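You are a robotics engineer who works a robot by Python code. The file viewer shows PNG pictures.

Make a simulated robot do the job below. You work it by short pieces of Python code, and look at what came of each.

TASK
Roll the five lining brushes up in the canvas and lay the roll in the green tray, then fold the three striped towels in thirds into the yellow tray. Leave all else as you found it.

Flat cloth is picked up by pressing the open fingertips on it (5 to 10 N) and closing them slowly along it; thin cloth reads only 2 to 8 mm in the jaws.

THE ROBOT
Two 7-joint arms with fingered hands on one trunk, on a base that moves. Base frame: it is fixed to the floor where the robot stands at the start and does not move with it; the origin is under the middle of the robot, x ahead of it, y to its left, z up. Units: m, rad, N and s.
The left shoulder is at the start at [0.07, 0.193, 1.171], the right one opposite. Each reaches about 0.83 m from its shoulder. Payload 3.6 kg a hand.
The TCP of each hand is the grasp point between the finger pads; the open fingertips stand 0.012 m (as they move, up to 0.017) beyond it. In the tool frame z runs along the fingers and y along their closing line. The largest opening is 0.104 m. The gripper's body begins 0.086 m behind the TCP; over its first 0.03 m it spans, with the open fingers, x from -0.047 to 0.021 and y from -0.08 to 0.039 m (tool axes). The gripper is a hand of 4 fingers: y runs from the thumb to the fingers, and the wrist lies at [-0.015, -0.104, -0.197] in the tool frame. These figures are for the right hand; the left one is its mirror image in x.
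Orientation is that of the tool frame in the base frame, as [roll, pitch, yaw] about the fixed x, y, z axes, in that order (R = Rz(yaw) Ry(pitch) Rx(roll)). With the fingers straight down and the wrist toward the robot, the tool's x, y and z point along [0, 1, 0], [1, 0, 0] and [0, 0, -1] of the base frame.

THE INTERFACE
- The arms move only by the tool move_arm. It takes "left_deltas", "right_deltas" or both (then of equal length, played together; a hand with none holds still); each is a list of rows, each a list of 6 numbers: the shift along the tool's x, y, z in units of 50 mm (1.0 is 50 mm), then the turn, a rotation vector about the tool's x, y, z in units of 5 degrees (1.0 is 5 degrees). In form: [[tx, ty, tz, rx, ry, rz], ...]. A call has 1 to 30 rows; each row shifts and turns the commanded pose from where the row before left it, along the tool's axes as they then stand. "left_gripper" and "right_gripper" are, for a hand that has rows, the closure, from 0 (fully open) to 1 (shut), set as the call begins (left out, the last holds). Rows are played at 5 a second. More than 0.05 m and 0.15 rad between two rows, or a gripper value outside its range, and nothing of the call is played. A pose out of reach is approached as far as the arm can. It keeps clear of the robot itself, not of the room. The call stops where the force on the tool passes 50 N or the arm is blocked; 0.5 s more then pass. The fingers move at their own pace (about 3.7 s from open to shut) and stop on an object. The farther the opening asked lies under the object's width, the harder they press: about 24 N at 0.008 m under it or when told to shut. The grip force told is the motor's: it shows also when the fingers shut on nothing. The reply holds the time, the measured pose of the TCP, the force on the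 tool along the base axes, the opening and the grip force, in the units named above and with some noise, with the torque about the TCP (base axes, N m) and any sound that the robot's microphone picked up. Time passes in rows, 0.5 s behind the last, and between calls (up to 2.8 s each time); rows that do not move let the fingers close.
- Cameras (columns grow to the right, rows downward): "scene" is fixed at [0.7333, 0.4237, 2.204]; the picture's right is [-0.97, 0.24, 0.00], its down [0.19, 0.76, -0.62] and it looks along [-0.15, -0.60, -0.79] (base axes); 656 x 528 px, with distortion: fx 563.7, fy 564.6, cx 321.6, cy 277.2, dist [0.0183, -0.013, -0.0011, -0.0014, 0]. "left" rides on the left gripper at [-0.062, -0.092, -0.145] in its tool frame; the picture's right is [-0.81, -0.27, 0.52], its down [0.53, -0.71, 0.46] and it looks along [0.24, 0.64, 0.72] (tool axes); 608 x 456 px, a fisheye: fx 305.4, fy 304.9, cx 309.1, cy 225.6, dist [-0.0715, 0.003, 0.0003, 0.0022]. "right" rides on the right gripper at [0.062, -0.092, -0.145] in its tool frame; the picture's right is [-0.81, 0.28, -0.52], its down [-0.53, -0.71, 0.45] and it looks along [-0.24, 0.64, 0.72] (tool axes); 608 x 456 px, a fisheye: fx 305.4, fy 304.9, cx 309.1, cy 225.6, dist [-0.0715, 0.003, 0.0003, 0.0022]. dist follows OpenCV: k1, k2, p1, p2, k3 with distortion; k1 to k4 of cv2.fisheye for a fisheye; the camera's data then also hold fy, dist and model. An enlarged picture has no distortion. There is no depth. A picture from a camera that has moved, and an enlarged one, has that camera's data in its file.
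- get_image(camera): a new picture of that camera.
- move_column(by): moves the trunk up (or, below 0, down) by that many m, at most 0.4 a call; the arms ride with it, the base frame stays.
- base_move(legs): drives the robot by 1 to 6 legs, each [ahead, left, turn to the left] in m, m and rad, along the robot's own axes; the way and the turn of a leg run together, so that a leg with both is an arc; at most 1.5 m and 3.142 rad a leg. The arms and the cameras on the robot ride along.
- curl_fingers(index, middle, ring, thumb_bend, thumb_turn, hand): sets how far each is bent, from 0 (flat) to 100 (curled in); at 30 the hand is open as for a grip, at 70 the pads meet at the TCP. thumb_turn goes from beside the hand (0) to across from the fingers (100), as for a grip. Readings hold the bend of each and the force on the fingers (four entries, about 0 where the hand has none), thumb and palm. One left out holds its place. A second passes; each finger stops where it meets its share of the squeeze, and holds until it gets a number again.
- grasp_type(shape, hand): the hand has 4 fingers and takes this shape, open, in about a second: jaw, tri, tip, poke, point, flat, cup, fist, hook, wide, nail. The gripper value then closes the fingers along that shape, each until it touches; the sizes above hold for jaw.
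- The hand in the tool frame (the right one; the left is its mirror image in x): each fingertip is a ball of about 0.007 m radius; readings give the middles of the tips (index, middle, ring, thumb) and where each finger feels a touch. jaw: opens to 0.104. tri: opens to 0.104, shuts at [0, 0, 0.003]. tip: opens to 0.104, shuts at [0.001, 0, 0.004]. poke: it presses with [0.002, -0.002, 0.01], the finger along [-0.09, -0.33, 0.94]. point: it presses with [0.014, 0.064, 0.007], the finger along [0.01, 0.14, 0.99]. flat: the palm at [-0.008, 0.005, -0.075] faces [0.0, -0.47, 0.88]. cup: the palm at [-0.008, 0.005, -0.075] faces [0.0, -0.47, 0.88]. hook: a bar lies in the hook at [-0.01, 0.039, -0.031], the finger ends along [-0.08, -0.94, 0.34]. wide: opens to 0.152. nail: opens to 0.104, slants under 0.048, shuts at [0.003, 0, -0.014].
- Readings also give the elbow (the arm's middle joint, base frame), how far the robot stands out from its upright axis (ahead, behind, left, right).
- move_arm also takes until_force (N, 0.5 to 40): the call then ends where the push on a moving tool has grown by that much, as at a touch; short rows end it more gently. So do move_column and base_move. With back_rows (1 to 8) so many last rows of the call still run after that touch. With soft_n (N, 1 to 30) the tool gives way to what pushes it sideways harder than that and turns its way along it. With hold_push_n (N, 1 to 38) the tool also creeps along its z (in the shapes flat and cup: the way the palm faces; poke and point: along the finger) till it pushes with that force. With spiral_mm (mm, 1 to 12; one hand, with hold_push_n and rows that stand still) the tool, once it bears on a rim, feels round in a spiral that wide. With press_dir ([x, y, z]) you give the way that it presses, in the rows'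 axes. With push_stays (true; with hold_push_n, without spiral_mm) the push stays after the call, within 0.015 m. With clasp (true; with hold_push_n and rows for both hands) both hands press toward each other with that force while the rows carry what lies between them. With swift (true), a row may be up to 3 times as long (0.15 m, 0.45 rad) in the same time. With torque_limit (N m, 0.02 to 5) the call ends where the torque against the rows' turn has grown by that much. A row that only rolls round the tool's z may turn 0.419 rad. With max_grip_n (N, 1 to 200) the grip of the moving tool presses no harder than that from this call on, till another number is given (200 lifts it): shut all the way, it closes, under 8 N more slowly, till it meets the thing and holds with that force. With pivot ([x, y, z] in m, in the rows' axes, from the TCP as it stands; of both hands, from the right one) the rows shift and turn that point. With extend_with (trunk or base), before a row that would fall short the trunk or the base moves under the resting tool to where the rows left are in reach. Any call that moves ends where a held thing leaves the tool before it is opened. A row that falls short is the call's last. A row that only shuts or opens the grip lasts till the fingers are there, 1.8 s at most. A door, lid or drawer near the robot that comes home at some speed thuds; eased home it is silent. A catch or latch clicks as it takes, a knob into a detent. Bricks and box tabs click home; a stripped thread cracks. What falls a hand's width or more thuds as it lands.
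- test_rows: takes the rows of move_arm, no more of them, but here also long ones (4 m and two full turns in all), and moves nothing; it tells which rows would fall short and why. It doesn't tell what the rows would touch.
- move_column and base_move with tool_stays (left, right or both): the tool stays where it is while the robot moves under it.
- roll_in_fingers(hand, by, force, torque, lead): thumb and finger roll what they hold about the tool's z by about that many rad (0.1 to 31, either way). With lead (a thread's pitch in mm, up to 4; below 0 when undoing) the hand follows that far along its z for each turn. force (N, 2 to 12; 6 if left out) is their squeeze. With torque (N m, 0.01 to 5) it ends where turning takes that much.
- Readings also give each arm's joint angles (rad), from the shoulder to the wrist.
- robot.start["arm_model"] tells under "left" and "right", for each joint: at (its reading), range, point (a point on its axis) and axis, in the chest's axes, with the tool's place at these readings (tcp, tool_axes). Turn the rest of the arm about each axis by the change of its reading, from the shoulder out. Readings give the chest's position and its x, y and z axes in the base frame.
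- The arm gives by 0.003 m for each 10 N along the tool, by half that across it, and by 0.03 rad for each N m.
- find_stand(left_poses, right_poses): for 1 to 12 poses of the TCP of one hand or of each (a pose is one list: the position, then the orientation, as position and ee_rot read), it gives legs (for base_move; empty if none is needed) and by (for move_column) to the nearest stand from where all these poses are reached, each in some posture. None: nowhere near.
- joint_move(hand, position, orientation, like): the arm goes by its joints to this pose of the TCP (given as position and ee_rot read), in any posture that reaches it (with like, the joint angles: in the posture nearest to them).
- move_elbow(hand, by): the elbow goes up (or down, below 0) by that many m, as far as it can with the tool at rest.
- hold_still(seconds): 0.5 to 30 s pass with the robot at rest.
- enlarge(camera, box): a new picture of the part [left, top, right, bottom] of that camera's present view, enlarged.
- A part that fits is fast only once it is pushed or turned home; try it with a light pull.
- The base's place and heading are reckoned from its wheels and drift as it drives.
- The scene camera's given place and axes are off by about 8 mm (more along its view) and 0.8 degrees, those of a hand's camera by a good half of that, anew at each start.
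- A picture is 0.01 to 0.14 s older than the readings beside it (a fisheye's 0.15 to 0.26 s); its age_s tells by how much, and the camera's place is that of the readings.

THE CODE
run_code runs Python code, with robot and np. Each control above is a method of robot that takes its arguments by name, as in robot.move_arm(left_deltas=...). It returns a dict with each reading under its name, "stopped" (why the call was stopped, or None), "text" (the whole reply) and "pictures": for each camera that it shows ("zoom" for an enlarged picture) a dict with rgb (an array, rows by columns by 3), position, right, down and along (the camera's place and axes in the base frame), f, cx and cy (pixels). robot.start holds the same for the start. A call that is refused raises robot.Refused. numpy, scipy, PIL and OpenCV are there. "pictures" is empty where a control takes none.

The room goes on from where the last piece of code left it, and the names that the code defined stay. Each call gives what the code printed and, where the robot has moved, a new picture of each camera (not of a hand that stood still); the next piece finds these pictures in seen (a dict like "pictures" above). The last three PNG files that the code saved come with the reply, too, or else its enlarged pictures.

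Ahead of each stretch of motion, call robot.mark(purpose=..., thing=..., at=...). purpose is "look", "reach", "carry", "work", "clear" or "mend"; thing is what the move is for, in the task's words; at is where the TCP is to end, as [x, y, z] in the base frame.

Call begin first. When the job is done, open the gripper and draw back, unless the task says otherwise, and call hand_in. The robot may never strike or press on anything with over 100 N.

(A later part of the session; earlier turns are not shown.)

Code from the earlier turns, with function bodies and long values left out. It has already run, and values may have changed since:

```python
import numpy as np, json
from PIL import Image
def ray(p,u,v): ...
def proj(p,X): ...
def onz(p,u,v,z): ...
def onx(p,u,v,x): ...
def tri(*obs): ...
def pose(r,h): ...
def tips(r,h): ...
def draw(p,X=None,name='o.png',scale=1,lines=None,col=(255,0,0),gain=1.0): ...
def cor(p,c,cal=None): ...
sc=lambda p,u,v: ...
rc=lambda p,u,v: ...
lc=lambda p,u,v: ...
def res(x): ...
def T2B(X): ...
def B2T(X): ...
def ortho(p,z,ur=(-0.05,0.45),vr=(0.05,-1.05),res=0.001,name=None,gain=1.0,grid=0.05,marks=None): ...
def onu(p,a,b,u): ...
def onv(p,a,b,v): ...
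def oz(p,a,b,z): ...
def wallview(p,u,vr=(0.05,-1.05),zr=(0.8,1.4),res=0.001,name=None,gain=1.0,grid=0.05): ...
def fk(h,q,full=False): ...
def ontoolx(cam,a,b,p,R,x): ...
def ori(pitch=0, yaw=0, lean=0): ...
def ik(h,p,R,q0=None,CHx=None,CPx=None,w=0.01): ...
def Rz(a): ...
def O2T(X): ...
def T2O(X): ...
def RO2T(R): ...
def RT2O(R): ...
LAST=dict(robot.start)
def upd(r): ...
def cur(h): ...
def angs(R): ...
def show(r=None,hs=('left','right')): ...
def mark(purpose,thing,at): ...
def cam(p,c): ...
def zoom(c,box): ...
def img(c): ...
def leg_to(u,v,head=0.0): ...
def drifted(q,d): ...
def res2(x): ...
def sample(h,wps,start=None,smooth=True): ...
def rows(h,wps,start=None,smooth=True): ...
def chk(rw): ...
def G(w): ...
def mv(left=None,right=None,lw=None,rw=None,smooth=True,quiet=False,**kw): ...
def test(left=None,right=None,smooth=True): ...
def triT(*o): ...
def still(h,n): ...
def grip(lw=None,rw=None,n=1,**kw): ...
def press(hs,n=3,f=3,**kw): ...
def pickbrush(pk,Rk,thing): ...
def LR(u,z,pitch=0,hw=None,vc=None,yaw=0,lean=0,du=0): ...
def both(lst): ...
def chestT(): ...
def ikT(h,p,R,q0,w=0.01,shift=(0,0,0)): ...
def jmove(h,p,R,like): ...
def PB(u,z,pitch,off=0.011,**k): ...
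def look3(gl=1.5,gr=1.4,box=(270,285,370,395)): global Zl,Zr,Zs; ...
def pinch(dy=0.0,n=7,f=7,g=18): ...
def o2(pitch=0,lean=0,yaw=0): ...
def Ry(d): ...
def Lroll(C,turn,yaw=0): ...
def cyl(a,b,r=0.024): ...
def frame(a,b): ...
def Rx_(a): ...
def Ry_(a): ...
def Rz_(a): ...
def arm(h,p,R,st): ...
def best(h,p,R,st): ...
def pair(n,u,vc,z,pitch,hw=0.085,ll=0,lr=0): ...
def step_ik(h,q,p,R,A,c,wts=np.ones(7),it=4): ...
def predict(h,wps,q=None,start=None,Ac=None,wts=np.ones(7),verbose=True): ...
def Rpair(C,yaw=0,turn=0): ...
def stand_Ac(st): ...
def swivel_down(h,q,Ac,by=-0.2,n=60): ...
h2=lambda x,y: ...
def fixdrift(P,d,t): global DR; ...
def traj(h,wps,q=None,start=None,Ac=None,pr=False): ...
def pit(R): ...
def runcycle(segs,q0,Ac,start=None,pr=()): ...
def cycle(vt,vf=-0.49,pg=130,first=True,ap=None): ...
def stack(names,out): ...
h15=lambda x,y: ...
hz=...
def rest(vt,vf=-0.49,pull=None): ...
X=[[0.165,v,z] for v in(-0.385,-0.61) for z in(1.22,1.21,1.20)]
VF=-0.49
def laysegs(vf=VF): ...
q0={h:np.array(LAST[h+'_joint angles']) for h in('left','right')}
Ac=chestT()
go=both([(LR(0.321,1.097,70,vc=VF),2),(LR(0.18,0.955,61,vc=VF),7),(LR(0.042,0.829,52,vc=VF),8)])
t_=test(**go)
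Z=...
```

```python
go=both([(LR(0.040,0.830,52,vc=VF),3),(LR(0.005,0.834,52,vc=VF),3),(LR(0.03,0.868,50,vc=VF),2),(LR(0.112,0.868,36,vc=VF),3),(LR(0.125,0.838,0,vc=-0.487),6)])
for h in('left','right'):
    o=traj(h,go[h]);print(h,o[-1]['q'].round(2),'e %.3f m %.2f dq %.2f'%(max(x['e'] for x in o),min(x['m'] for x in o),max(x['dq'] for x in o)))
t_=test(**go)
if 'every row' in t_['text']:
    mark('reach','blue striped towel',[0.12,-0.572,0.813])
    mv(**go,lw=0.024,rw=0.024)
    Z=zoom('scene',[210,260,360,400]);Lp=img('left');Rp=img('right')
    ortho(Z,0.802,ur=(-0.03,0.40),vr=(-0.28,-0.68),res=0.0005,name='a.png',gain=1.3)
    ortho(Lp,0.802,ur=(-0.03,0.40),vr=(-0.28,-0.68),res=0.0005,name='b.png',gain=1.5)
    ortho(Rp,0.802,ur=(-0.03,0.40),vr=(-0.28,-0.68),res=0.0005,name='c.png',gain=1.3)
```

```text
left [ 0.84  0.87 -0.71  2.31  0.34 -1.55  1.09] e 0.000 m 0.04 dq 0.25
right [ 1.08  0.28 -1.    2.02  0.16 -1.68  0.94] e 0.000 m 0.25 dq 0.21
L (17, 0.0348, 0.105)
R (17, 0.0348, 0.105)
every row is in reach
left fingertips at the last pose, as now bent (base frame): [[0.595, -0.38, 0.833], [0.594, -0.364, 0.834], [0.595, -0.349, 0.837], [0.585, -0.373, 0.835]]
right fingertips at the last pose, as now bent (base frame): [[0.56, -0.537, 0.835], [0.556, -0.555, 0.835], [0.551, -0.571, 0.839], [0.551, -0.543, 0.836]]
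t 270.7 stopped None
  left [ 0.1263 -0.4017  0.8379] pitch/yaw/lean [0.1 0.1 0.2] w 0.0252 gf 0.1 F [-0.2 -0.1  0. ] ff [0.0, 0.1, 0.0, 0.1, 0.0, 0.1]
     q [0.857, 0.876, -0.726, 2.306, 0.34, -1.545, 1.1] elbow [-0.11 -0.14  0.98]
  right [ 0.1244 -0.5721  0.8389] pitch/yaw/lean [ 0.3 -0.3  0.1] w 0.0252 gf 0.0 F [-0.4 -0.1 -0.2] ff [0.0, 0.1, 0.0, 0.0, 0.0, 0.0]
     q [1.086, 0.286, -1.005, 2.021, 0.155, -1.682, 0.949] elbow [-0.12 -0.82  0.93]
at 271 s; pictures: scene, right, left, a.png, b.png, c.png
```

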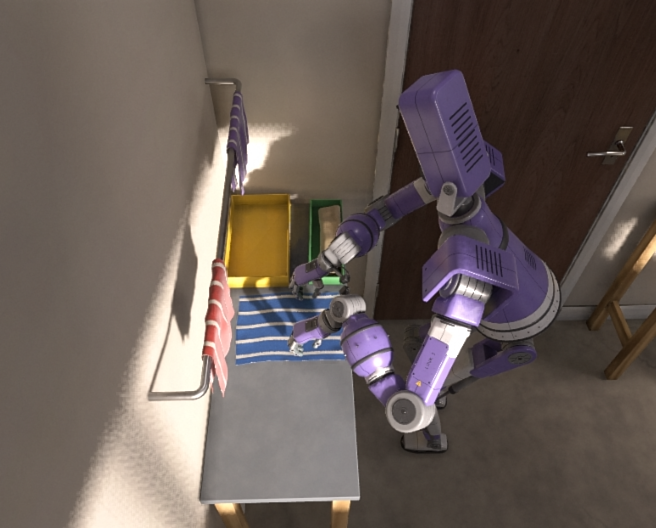

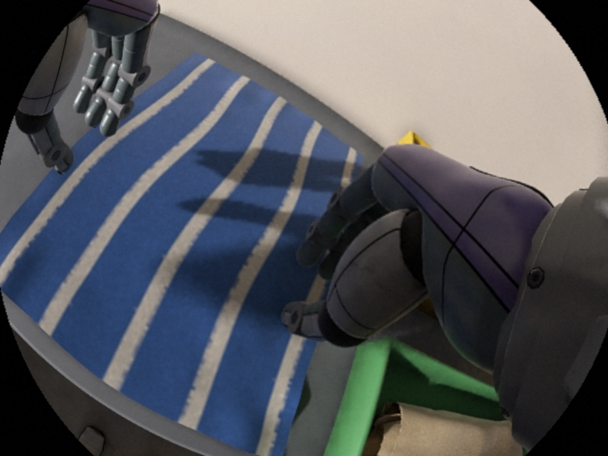

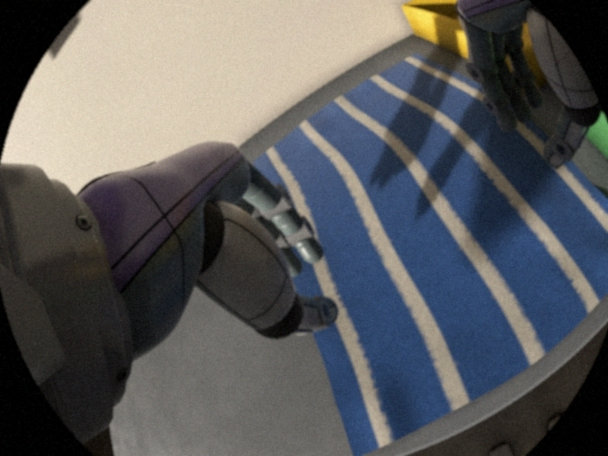

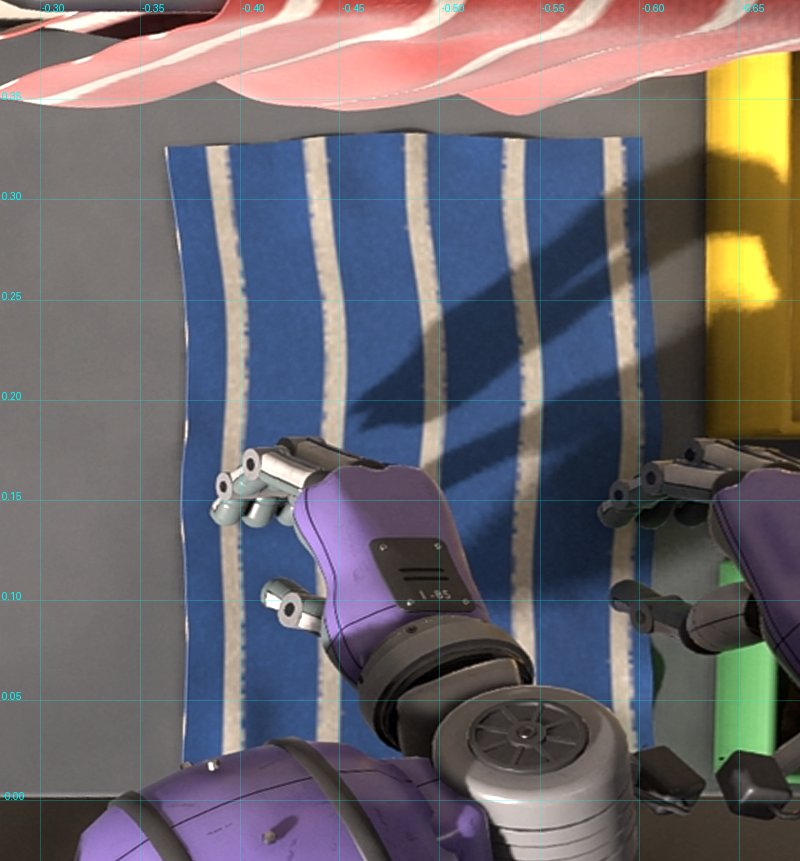

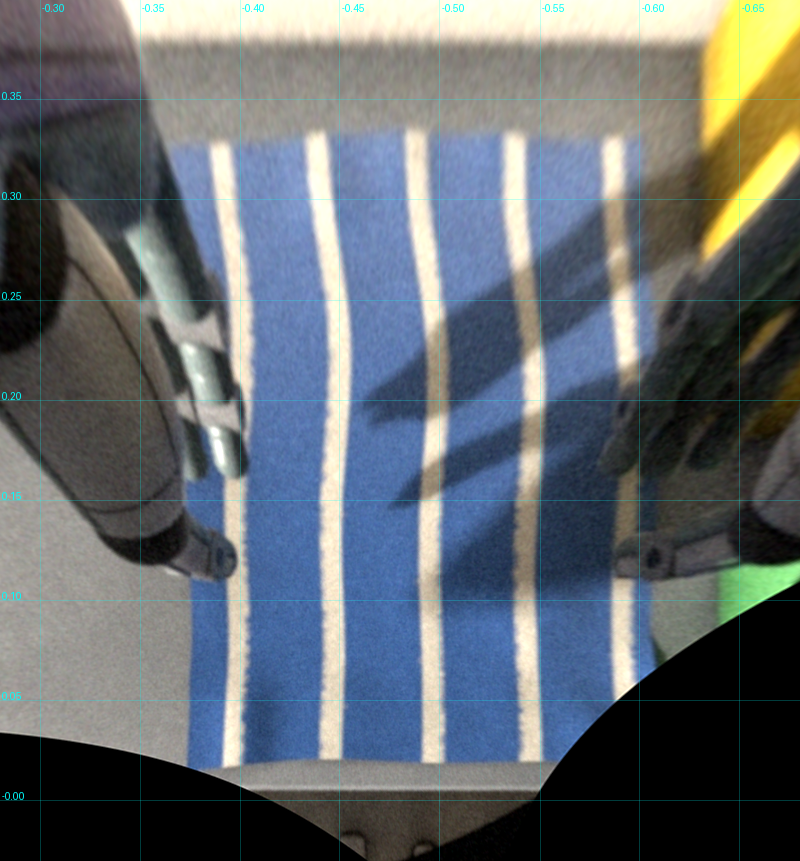

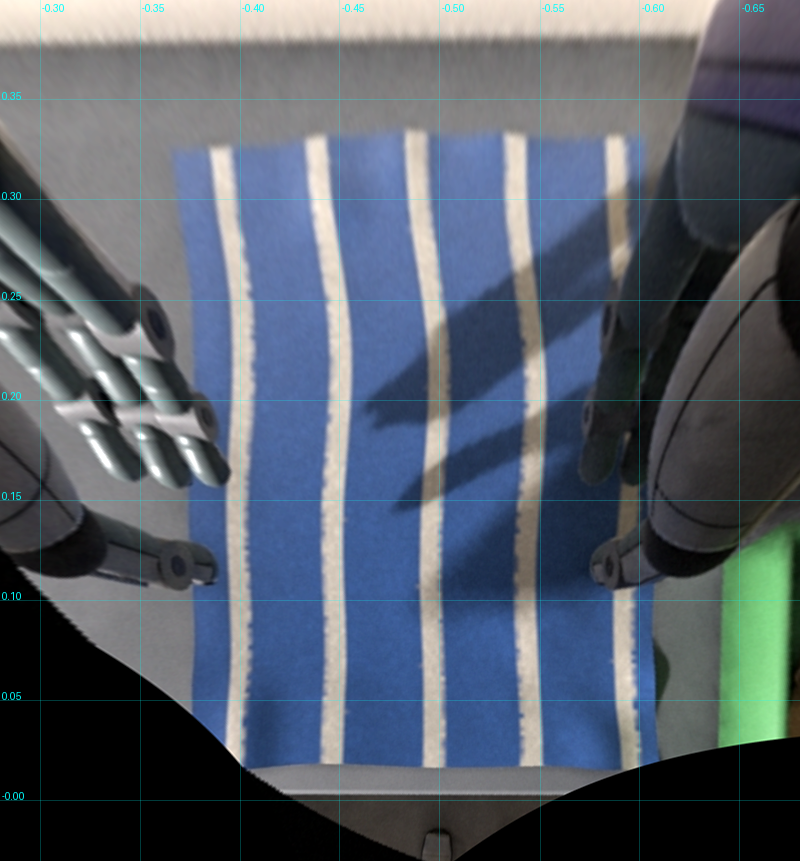

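```python
VF=-0.491;VT=-0.815
def traysegs():
    return {'pinch':[(LR(0.119,0.8125,0,vc=VF),2)],
      'lift':[(LR(0.19,1.05,25,vc=VF),8),(LR(0.235,1.085,32,vc=VT),10)],
      'fold':[(LR(0.235,1.03,30,vc=VT),2),(LR(0.345,0.92,25,vc=VT),6),(LR(0.25,0.825,12,vc=VT),6)]}
Ac=chestT()
for by in(-0.02,-0.035,-0.05):
    q,el=swivel_down('right',LAST['right_joint angles'],Ac,by);print(by,q.round(2),el.round(3))
    runcycle(traysegs(),{'left':np.array(LAST['left_joint angles']),'right':q},Ac)
```

```text
-0.02 [ 0.98  0.21 -0.89  2.02  0.06 -1.7   0.81] [-0.137 -0.795  0.908]
l pinch  [ 0.81  0.86 -0.76  2.28  0.27 -1.49  1.12] el [-0.12 -0.14  0.97] elv -0.14 elz 0.97 wrz 1.01 e 0.000 m 0.22 dq 0.04
l lift   [ 1.69 -0.13 -1.11  1.58 -0.12 -1.81  1.14] el [ 0.04 -0.45  1.07] elv -0.45 elz 0.98 wrz 1.04 e 0.000 m 0.05 dq 0.19
l fold   [ 1.38 -0.13 -1.18  1.15 -0.05 -1.39  1.28] el [-0.   -0.45  0.99] elv -0.47 elz 0.99 wrz 1.00 e 0.000 m 0.21 dq 0.14
r pinch  [ 0.93  0.24 -0.91  2.    0.04 -1.62  0.82] el [-0.15 -0.8   0.9 ] elv -0.80 elz 0.90 wrz 1.01 e 0.000 m 0.35 dq 0.04
r lift   [ 1.1   0.78 -0.11  1.96  0.72 -1.18  0.27] el [-0.17 -0.97  1.01] elv -0.97 elz 0.91 wrz 1.04 e 0.000 m 0.14 dq 0.12
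r fold   [ 0.94  0.63 -0.32  1.53  0.63 -0.94  0.12] el [-0.18 -0.92  0.95] elv -0.96 elz 0.95 wrz 1.00 e 0.000 m 0.56 dq 0.14
-0.035 [ 0.88  0.12 -0.78  2.02 -0.03 -1.7   0.67] [-0.157 -0.767  0.892]
l pinch  [ 0.81  0.86 -0.76  2.28  0.27 -1.49  1.12] el [-0.12 -0.14  0.97] elv -0.14 elz 0.97 wrz 1.01 e 0.000 m 0.22 dq 0.04
l lift   [ 1.69 -0.13 -1.11  1.58 -0.12 -1.81  1.14] el [ 0.04 -0.45  1.07] elv -0.45 elz 0.98 wrz 1.04 e 0.000 m 0.05 dq 0.19
l fold   [ 1.38 -0.13 -1.18  1.15 -0.05 -1.39  1.28] el [-0.   -0.45  0.99] elv -0.47 elz 0.99 wrz 1.00 e 0.000 m 0.21 dq 0.14
r pinch  [ 0.83  0.16 -0.79  2.   -0.04 -1.62  0.68] el [-0.17 -0.77  0.89] elv -0.77 elz 0.89 wrz 1.01 e 0.000 m 0.35 dq 0.04
r lift   [ 1.09  0.61  0.03  1.96  0.66 -1.3   0.12] el [-0.15 -0.93  0.98] elv -0.93 elz 0.89 wrz 1.04 e 0.000 m 0.15 dq 0.12
r fold   [ 0.91  0.5  -0.14  1.53  0.56 -1.03 -0.03] el [-0.17 -0.89  0.93] elv -0.93 elz 0.93 wrz 1.00 e 0.000 m 0.56 dq 0.14
-0.05 [ 0.75 -0.03 -0.63  2.02 -0.18 -1.68  0.46] [-0.185 -0.718  0.878]
l pinch  [ 0.81  0.86 -0.76  2.28  0.27 -1.49  1.12] el [-0.12 -0.14  0.97] elv -0.14 elz 0.97 wrz 1.01 e 0.000 m 0.22 dq 0.04
l lift   [ 1.69 -0.13 -1.11  1.58 -0.12 -1.81  1.14] el [ 0.04 -0.45  1.07] elv -0.45 elz 0.98 wrz 1.04 e 0.000 m 0.05 dq 0.19
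l fold   [ 1.38 -0.13 -1.18  1.15 -0.05 -1.39  1.28] el [-0.   -0.45  0.99] elv -0.47 elz 0.99 wrz 1.00 e 0.000 m 0.21 dq 0.14
r pinch  [ 0.7   0.01 -0.64  2.   -0.17 -1.6   0.47] el [-0.2  -0.73  0.87] elv -0.73 elz 0.87 wrz 1.01 e 0.000 m 0.37 dq 0.04
r lift   [ 1.12  0.37  0.19  1.96  0.55 -1.44 -0.09] el [-0.12 -0.87  0.96] elv -0.87 elz 0.88 wrz 1.04 e 0.000 m 0.17 dq 0.11
r fold   [ 0.9   0.29  0.09  1.53  0.45 -1.13 -0.25] el [-0.16 -0.84  0.91] elv -0.87 elz 0.91 wrz 1.00 e 0.000 m 0.56 dq 0.14
at 271 s; pictures: none, as the robot has not moved
```

```python
mark('reach','blue striped towel',[0.119,VF-0.085,0.813])
r=upd(robot.move_elbow(hand='right',by=-0.04));show(r,['right'])
mv(**both([(LR(0.119,0.8145,0,vc=VF),3)]))
press(['left','right'],3,7)
for h in('left','right'): print(h,O2T(tips(LAST,h)).round(4))
pinch(0.0)
for h in('left','right'): print(h,O2T(tips(LAST,h)).round(4))
Z=zoom('scene',[210,260,360,400]);ortho(Z,0.802,ur=(-0.03,0.40),vr=(-0.28,-0.68),res=0.0005,name='a.png',gain=1.3)
ZL,ZR=hz(g=1.8)
```

```text
t 271.6 stopped None
  right [ 0.1249 -0.5719  0.8396] pitch/yaw/lean [ 0.2 -0.2  0.2] w 0.0252 gf 0.1 F [-0.6  0.1  0.4] ff [0.0, 0.0, 0.0, 0.1, 0.1, 0.1]
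     q [0.873, 0.113, -0.768, 2.021, -0.038, -1.7, 0.656] elbow [-0.16 -0.76  0.89]
t 272.7 stopped None
  left [ 0.1183 -0.4061  0.8141] pitch/yaw/lean [-0.3  0.1 -0.3] w 0.0252 gf 0.1 F [ 0.4  0.6 -0.3] ff [0.0, 0.0, 0.0, 0.0, 0.0, 0.0]
     q [0.805, 0.864, -0.756, 2.281, 0.281, -1.492, 1.122] elbow [-0.12 -0.14  0.97]
  right [ 0.1189 -0.5762  0.8141] pitch/yaw/lean [ 0.4 -0.2  0.1] w 0.0252 gf 0.0 F [0. 0. 0.] ff [0.0, 0.0, 0.0, 0.0, 0.0, 0.0]
     q [0.874, 0.201, -0.845, 2.005, -0.009, -1.623, 0.752] elbow [-0.16 -0.79  0.89]
t 273.8 stopped None
  left [ 0.1185 -0.4061  0.8123] pitch/yaw/lean [-0.1  0.2 -0.4] w 0.0256 gf 0.1 F [-0.4  0.   8.4] ff [0.0, 0.0, 0.0, 0.1, 0.0, 0.0]
     q [0.801, 0.864, -0.756, 2.274, 0.274, -1.482, 1.122] elbow [-0.12 -0.14  0.97]
  right [ 0.1195 -0.5758  0.8125] pitch/yaw/lean [ 0.1 -0.2 -0.3] w 0.0256 gf 0.2 F [-0.8 -0.5  7.8] ff [0.0, 0.0, 0.0, 0.0, 0.1, 0.0]
     q [0.878, 0.194, -0.846, 1.993, -0.01, -1.625, 0.749] elbow [-0.16 -0.79  0.89]
left [[ 0.1379 -0.4119  0.8083]
 [ 0.1374 -0.3952  0.8082]
 [ 0.1377 -0.379   0.8115]
 [ 0.0988 -0.406   0.8092]]
right [[ 0.1391 -0.5698  0.8084]
 [ 0.1379 -0.5875  0.8085]
 [ 0.1391 -0.6042  0.8124]
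 [ 0.0992 -0.5754  0.8103]]
t 276.9 stopped None
  left [ 0.1177 -0.4069  0.8122] pitch/yaw/lean [-0.2  0.1 -0.4] w 0.0 gf 18.0 F [-1.2 -0.4  7.8] ff [0.1, 0.0, 0.0, 0.1, 0.0, 0.0]
     q [0.801, 0.86, -0.756, 2.276, 0.274, -1.485, 1.122] elbow [-0.12 -0.14  0.97]
  right [ 0.1185 -0.5759  0.8115] pitch/yaw/lean [ 0.2 -0.2 -0.2] w 0.0 gf 17.7 F [-0.6  0.9  5.9] ff [0.0, 0.0, 0.1, 0.1, 0.0, 0.0]
     q [0.873, 0.197, -0.846, 1.995, -0.012, -1.621, 0.749] elbow [-0.16 -0.79  0.89]
left [[ 0.1186 -0.4121  0.8095]
 [ 0.1158 -0.3965  0.8093]
 [ 0.1175 -0.38    0.8127]
 [ 0.1126 -0.4051  0.8092]]
right [[ 0.1174 -0.5693  0.8087]
 [ 0.1204 -0.5866  0.8089]
 [ 0.1185 -0.604   0.8117]
 [ 0.1204 -0.5766  0.8111]]
at 277 s; pictures: scene, right, left, a.png, b.png
```

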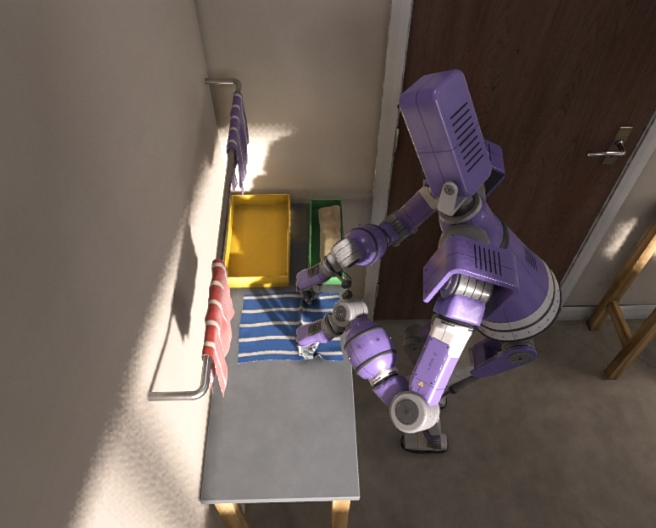

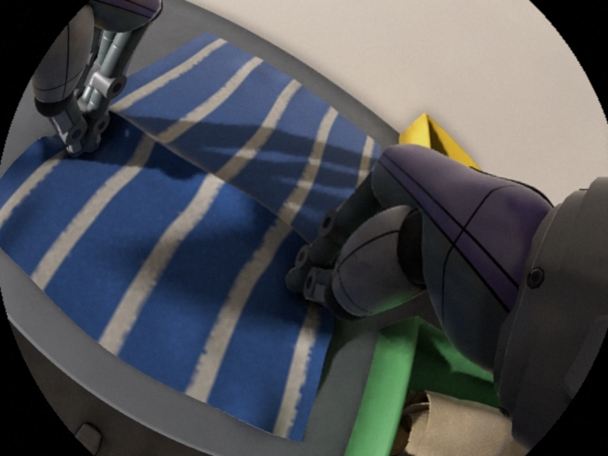

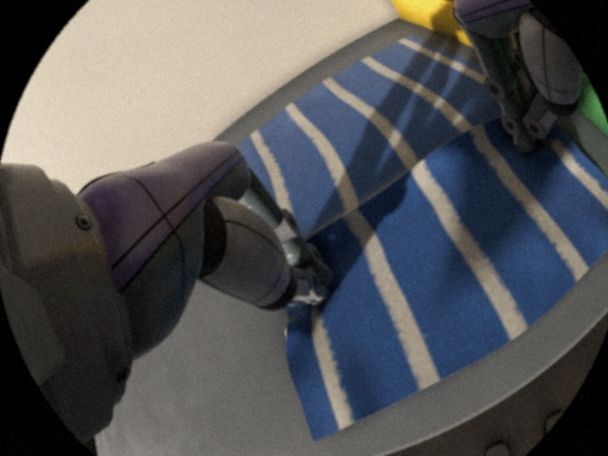

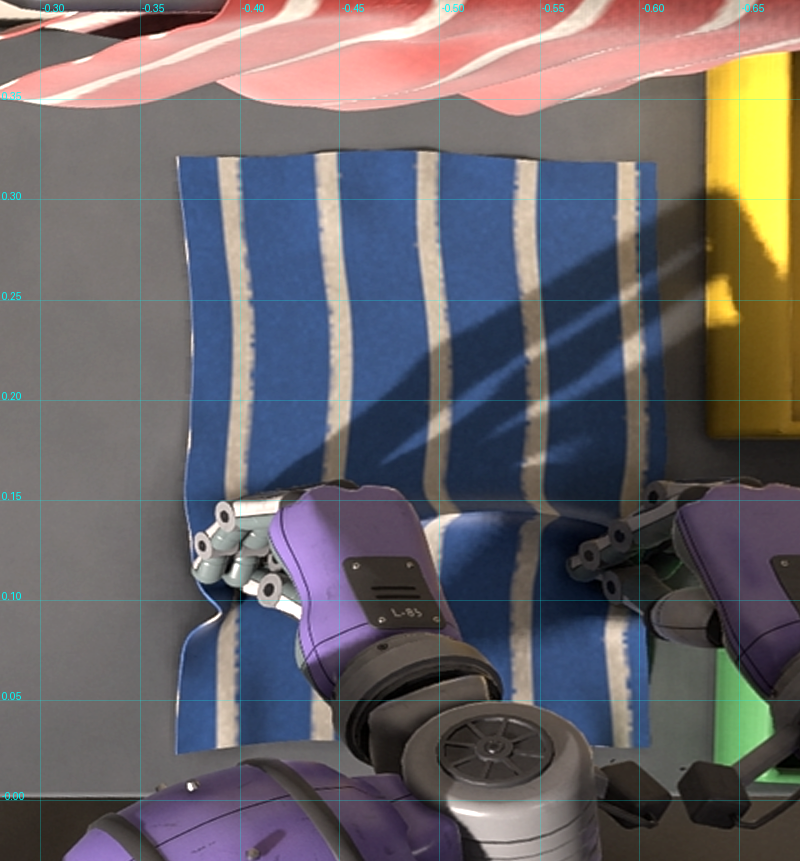

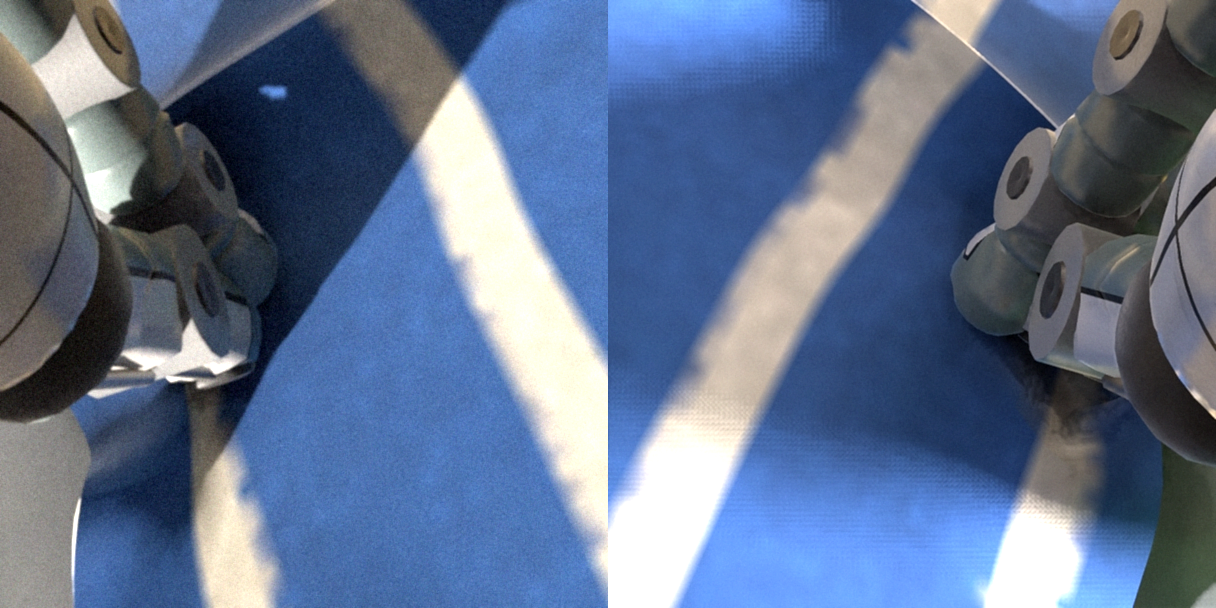

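```python
mark('carry','blue striped towel',[0.235,VT-0.085,1.05])
mv(**both([(LR(0.121,0.83,1,vc=VF),2),(LR(0.13,0.875,6,vc=VF),3)]))
Z=zoom('scene',[230,265,350,380]);Image.fromarray(np.clip(Z['rgb']*1.3,0,255).astype(np.uint8)).save('a.png')
ZL,ZR=hz(g=1.8)
```

```text
t 278.3 stopped None
  left [ 0.1309 -0.4057  0.8718] pitch/yaw/lean [ 6.1 -0.3  0.2] w 0.0 gf 2.5 F [ 0.3 -0.3 -0.3] ff [0.2, 0.0, 0.0, 0.0, 0.0, 0.1]
     q [0.866, 0.876, -0.702, 2.391, 0.272, -1.583, 1.105] elbow [-0.11 -0.14  0.98]
  right [ 0.1307 -0.5767  0.8721] pitch/yaw/lean [5.9 0.2 0. ] w 0.0 gf 3.5 F [-0.3 -0.2  0. ] ff [0.0, 0.0, 0.0, 0.1, 0.1, 0.0]
     q [0.937, 0.178, -0.82, 2.107, -0.031, -1.707, 0.719] elbow [-0.14 -0.78  0.9 ]
at 279 s; pictures: scene, right, left, a.png, b.png
```

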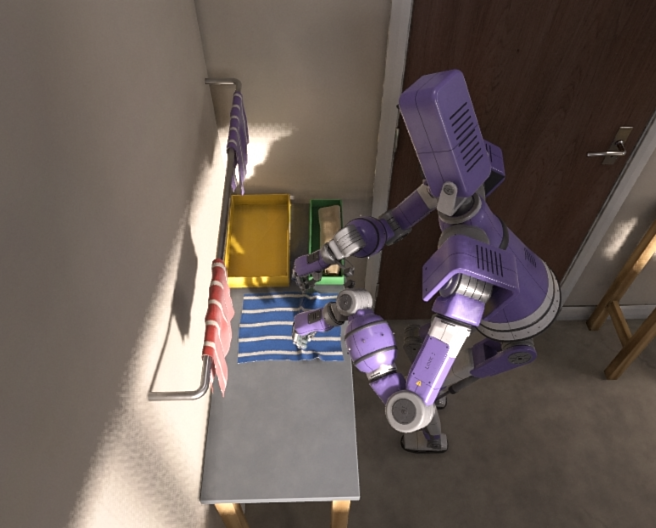

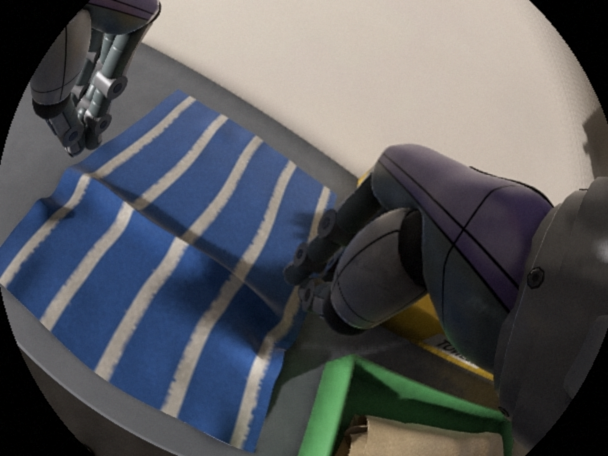

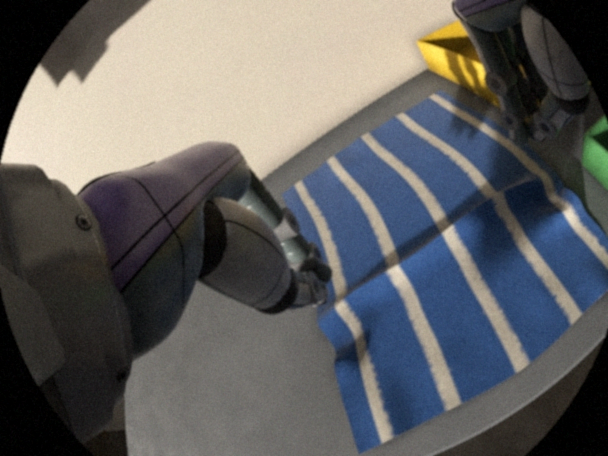

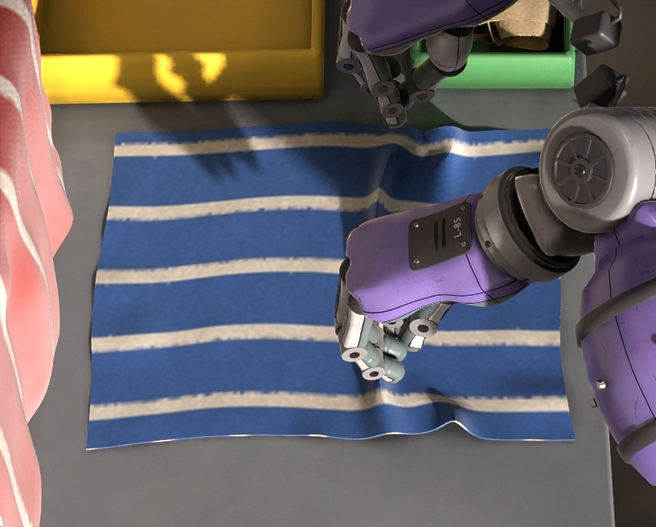

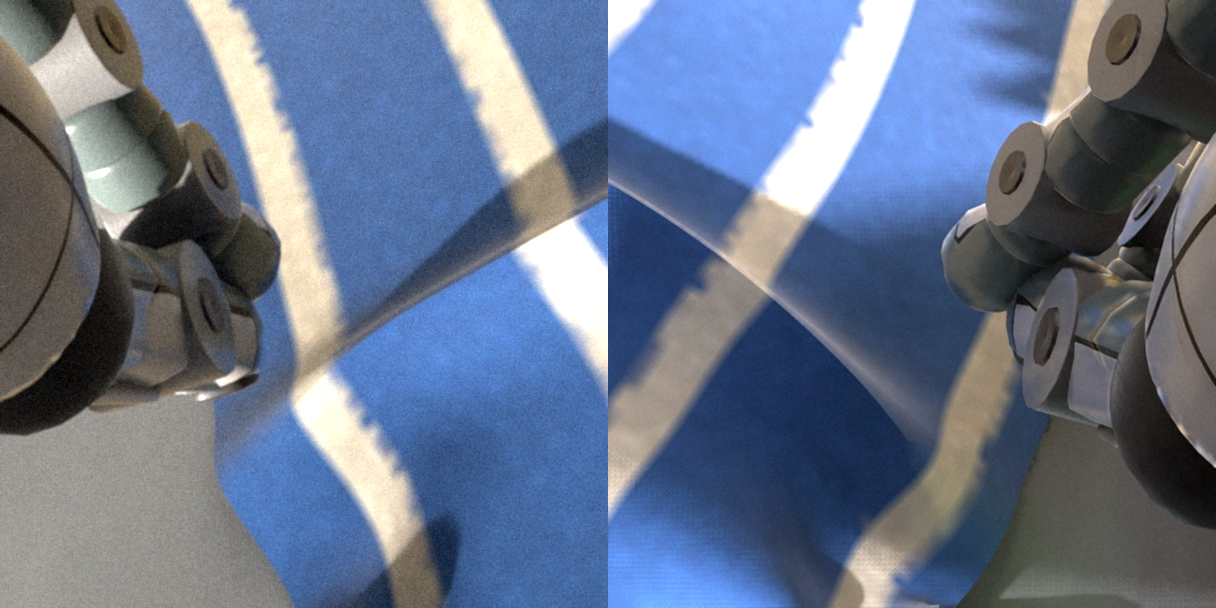

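```python
Z=zoom('scene',[270,285,350,365]);Lp=img('left');Rp=img('right')
ZL=zoom('left',[300,160,560,420]);ZR=zoom('right',[30,160,310,440])
kw=dict(ur=(0.0,0.22),vr=(-0.35,-0.63),res=0.0003,grid=0.02)
ortho(Z,0.803,name='a.png',gain=1.4,**kw)
ortho(ZL,0.803,name='b.png',gain=1.6,**kw)
ortho(ZR,0.803,name='c.png',gain=1.4,**kw)
print(B2T(Lp['position']),B2T(Rp['position']))
```

```text
[ 0.0239 -0.4629  1.0045] [ 0.0265 -0.5167  1.0046]
at 280 s; pictures: a.png, b.png, c.png
```

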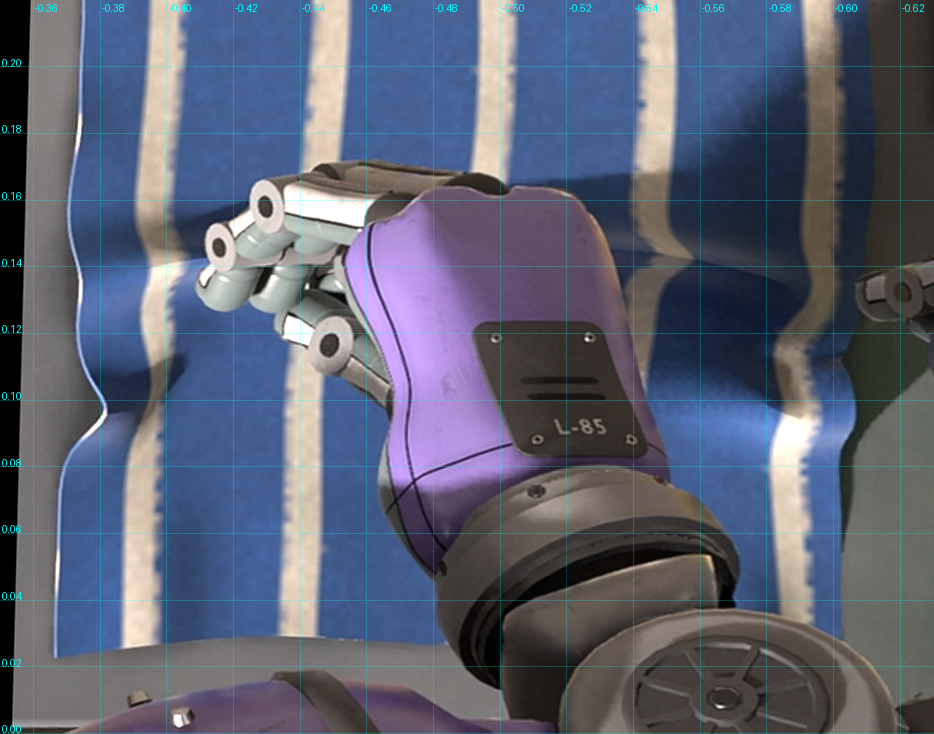

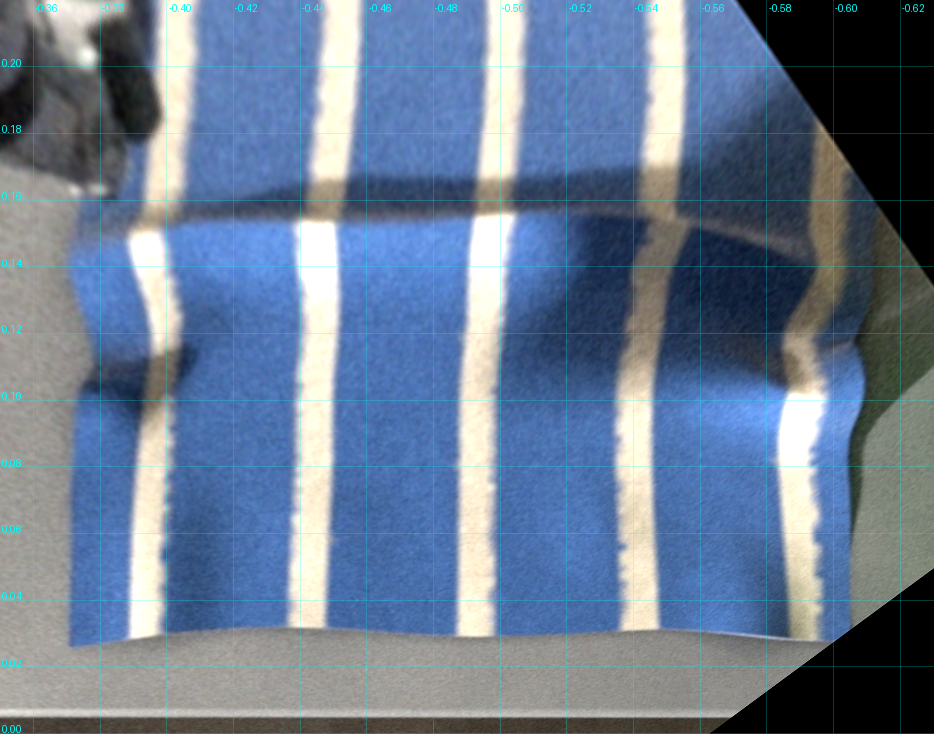

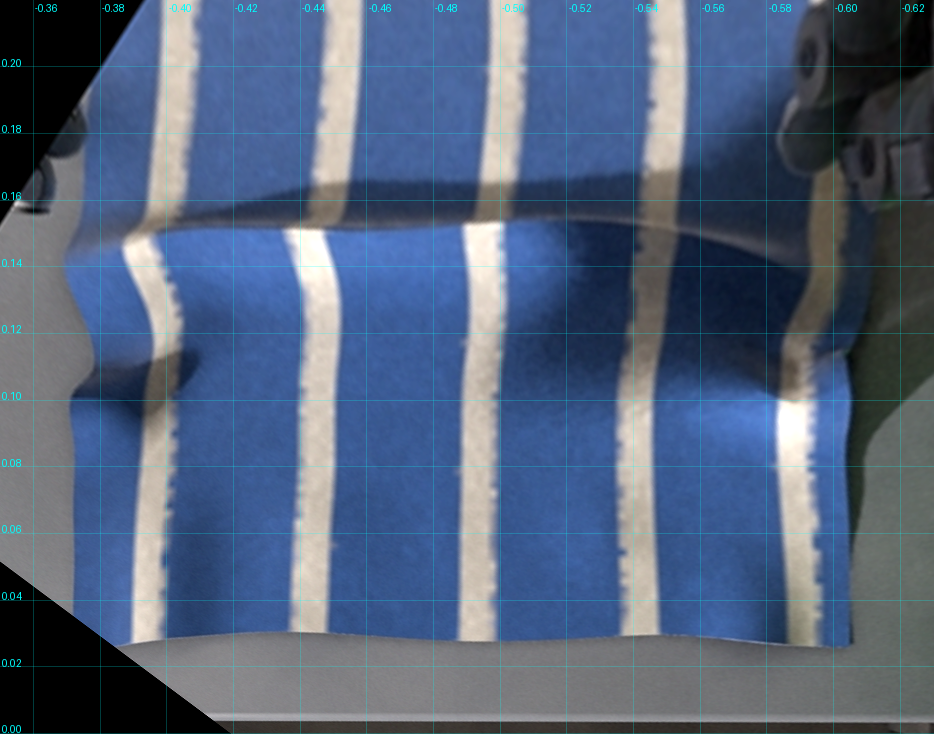

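```python
mark('mend','blue striped towel',[0.119,VF-0.085,0.813])
mv(**both([(LR(0.121,0.835,2,vc=VF),6),(LR(0.119,0.8155,1.5,vc=VF),4)]),lw=0.049,rw=0.049)
for h in('left','right'): print(h,O2T(tips(LAST,h)).round(4))
Z=zoom('scene',[270,285,350,365]);ZL=zoom('left',[260,160,560,440]);ZR=zoom('right',[30,160,340,440])
ortho(Z,0.803,name='a.png',gain=1.4,**kw)
ortho(ZL,0.803,name='b.png',gain=1.6,**kw)
ortho(ZR,0.803,name='c.png',gain=1.4,**kw)
```

```text
t 282.6 stopped None
  left [ 0.1187 -0.4052  0.8149] pitch/yaw/lean [ 1.7  0.3 -0.2] w 0.0484 gf 0.2 F [ 0.2 -0.1  0. ] ff [0.0, 0.0, 0.1, 0.0, 0.0, 0.0]
     q [0.789, 0.871, -0.757, 2.299, 0.234, -1.482, 1.136] elbow [-0.12 -0.14  0.97]
  right [ 0.119  -0.5753  0.815 ] pitch/yaw/lean [ 1.6 -0.3  0.1] w 0.0492 gf 0.0 F [-0.2 -0.   0.4] ff [0.1, 0.1, 0.0, 0.1, 0.0, 0.1]
     q [0.866, 0.201, -0.848, 2.019, -0.033, -1.614, 0.756] elbow [-0.17 -0.79  0.89]
left [[ 0.15   -0.4112  0.812 ]
 [ 0.1502 -0.3941  0.8118]
 [ 0.1501 -0.3787  0.8159]
 [ 0.0865 -0.4054  0.8111]]
right [[ 0.1511 -0.5682  0.8123]
 [ 0.1509 -0.586   0.8119]
 [ 0.1504 -0.6027  0.8159]
 [ 0.0873 -0.5765  0.811 ]]
at 283 s; pictures: scene, right, left, a.png, b.png, c.png
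```

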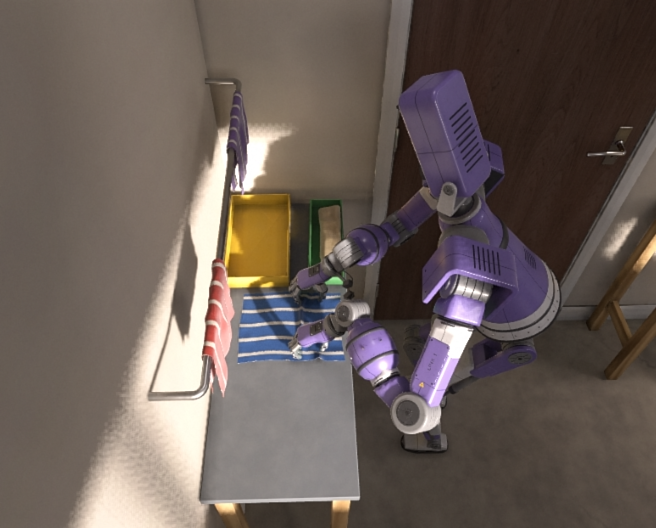

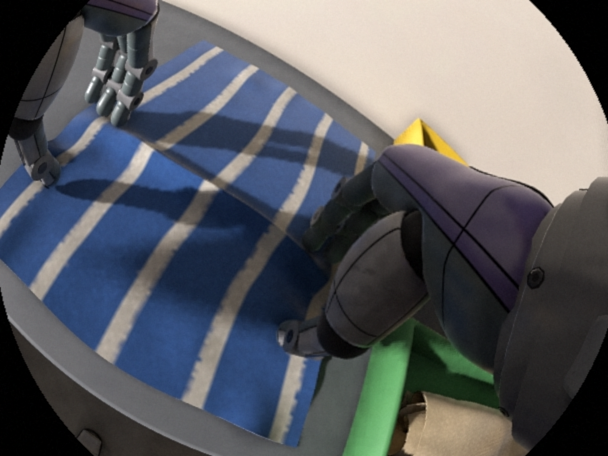

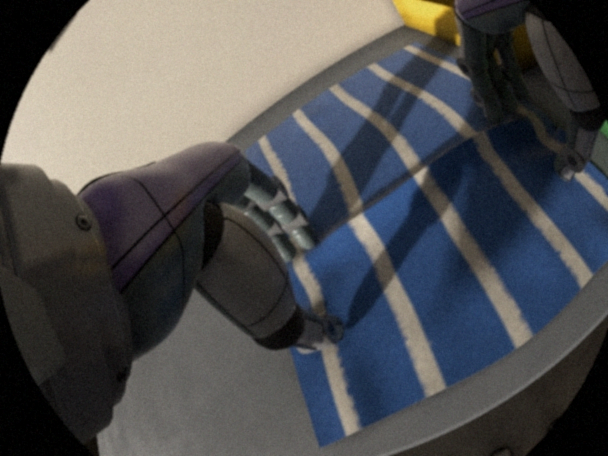

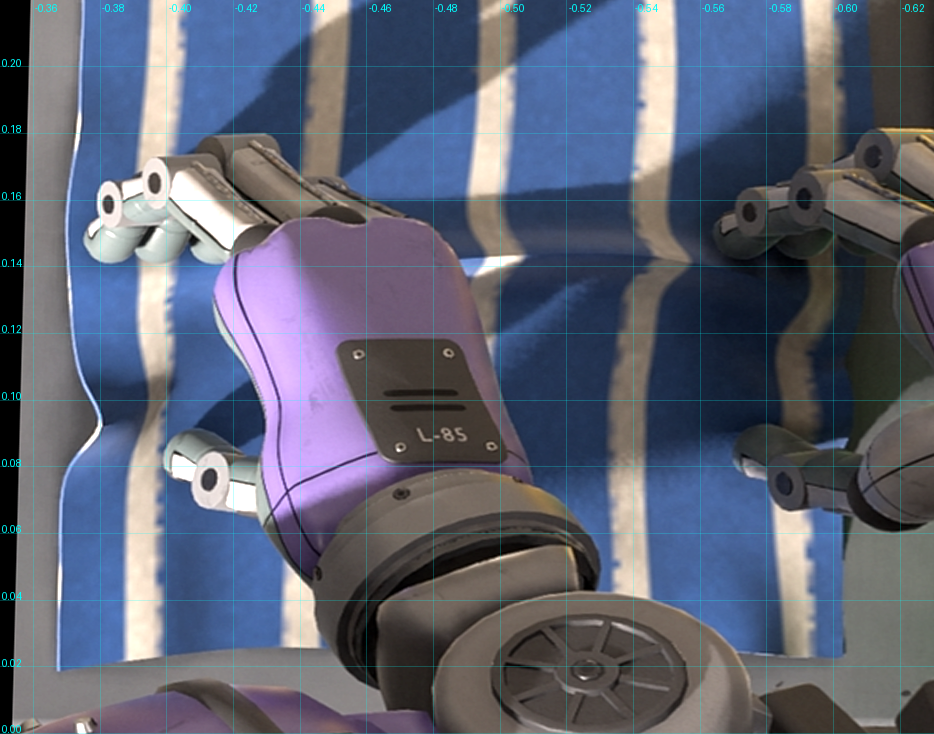

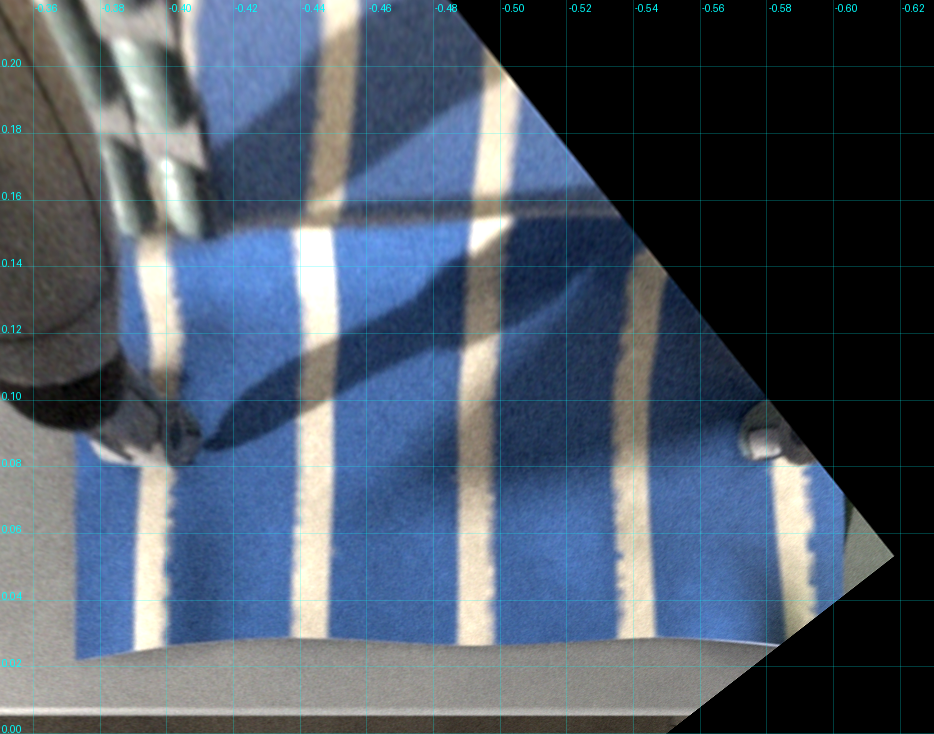

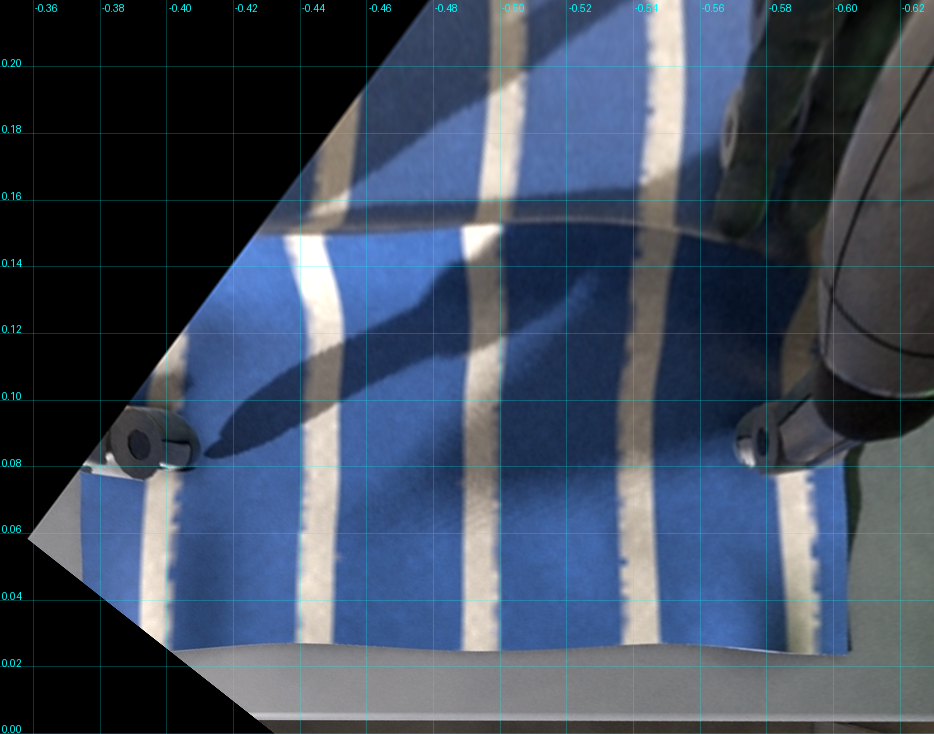

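```python
press(['left','right'],3,7)
pinch(0.0,n=11)
for h in('left','right'): print(h,O2T(tips(LAST,h)).round(4))
Z=zoom('scene',[230,265,350,380]);ortho(Z,0.803,ur=(-0.03,0.40),vr=(-0.28,-0.68),res=0.0005,name='a.png',gain=1.3)
ZL,ZR=hz(g=1.8)
```

```text
t 283.5 stopped None
  left [ 0.1186 -0.4058  0.8123] pitch/yaw/lean [ 1.1  0.2 -0.3] w 0.0488 gf 0.2 F [0.6 0.  7.7] ff [0.1, 0.0, 0.0, 0.1, 1.3, 0.0]
     q [0.789, 0.866, -0.757, 2.286, 0.243, -1.477, 1.131] elbow [-0.12 -0.14  0.97]
  right [ 0.1189 -0.5752  0.813 ] pitch/yaw/lean [ 1.5 -0.2  0.3] w 0.0496 gf 0.0 F [-0.2  0.1  9.1] ff [0.1, 0.1, 0.0, 0.1, 0.0, 0.0]
     q [0.862, 0.201, -0.848, 2.011, -0.031, -1.606, 0.754] elbow [-0.17 -0.79  0.89]
t 288.1 stopped None
  left [ 0.1184 -0.4069  0.8124] pitch/yaw/lean [ 1.4  0.2 -0.4] w 0.0 gf 17.8 F [-0.1 -1.4  7.4] ff [0.0, 0.0, 0.0, 0.0, 0.5, 0.0]
     q [0.787, 0.864, -0.757, 2.288, 0.236, -1.477, 1.133] elbow [-0.12 -0.14  0.97]
  right [ 0.1186 -0.5747  0.8141] pitch/yaw/lean [ 1.8 -0.2  0.3] w 0.0 gf 17.9 F [-0.9  1.7  6. ] ff [0.0, 0.0, 0.0, 0.0, 0.1, 0.0]
     q [0.862, 0.201, -0.848, 2.016, -0.035, -1.606, 0.756] elbow [-0.17 -0.79  0.89]
left [[ 0.1194 -0.4137  0.8084]
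 [ 0.1203 -0.3959  0.8093]
 [ 0.1172 -0.3802  0.8119]
 [ 0.106  -0.4079  0.8091]]
right [[ 0.1228 -0.5673  0.8096]
 [ 0.1214 -0.5851  0.8107]
 [ 0.1185 -0.6025  0.814 ]
 [ 0.1092 -0.5746  0.8105]]
at 288 s; pictures: scene, right, left, a.png, b.png
```

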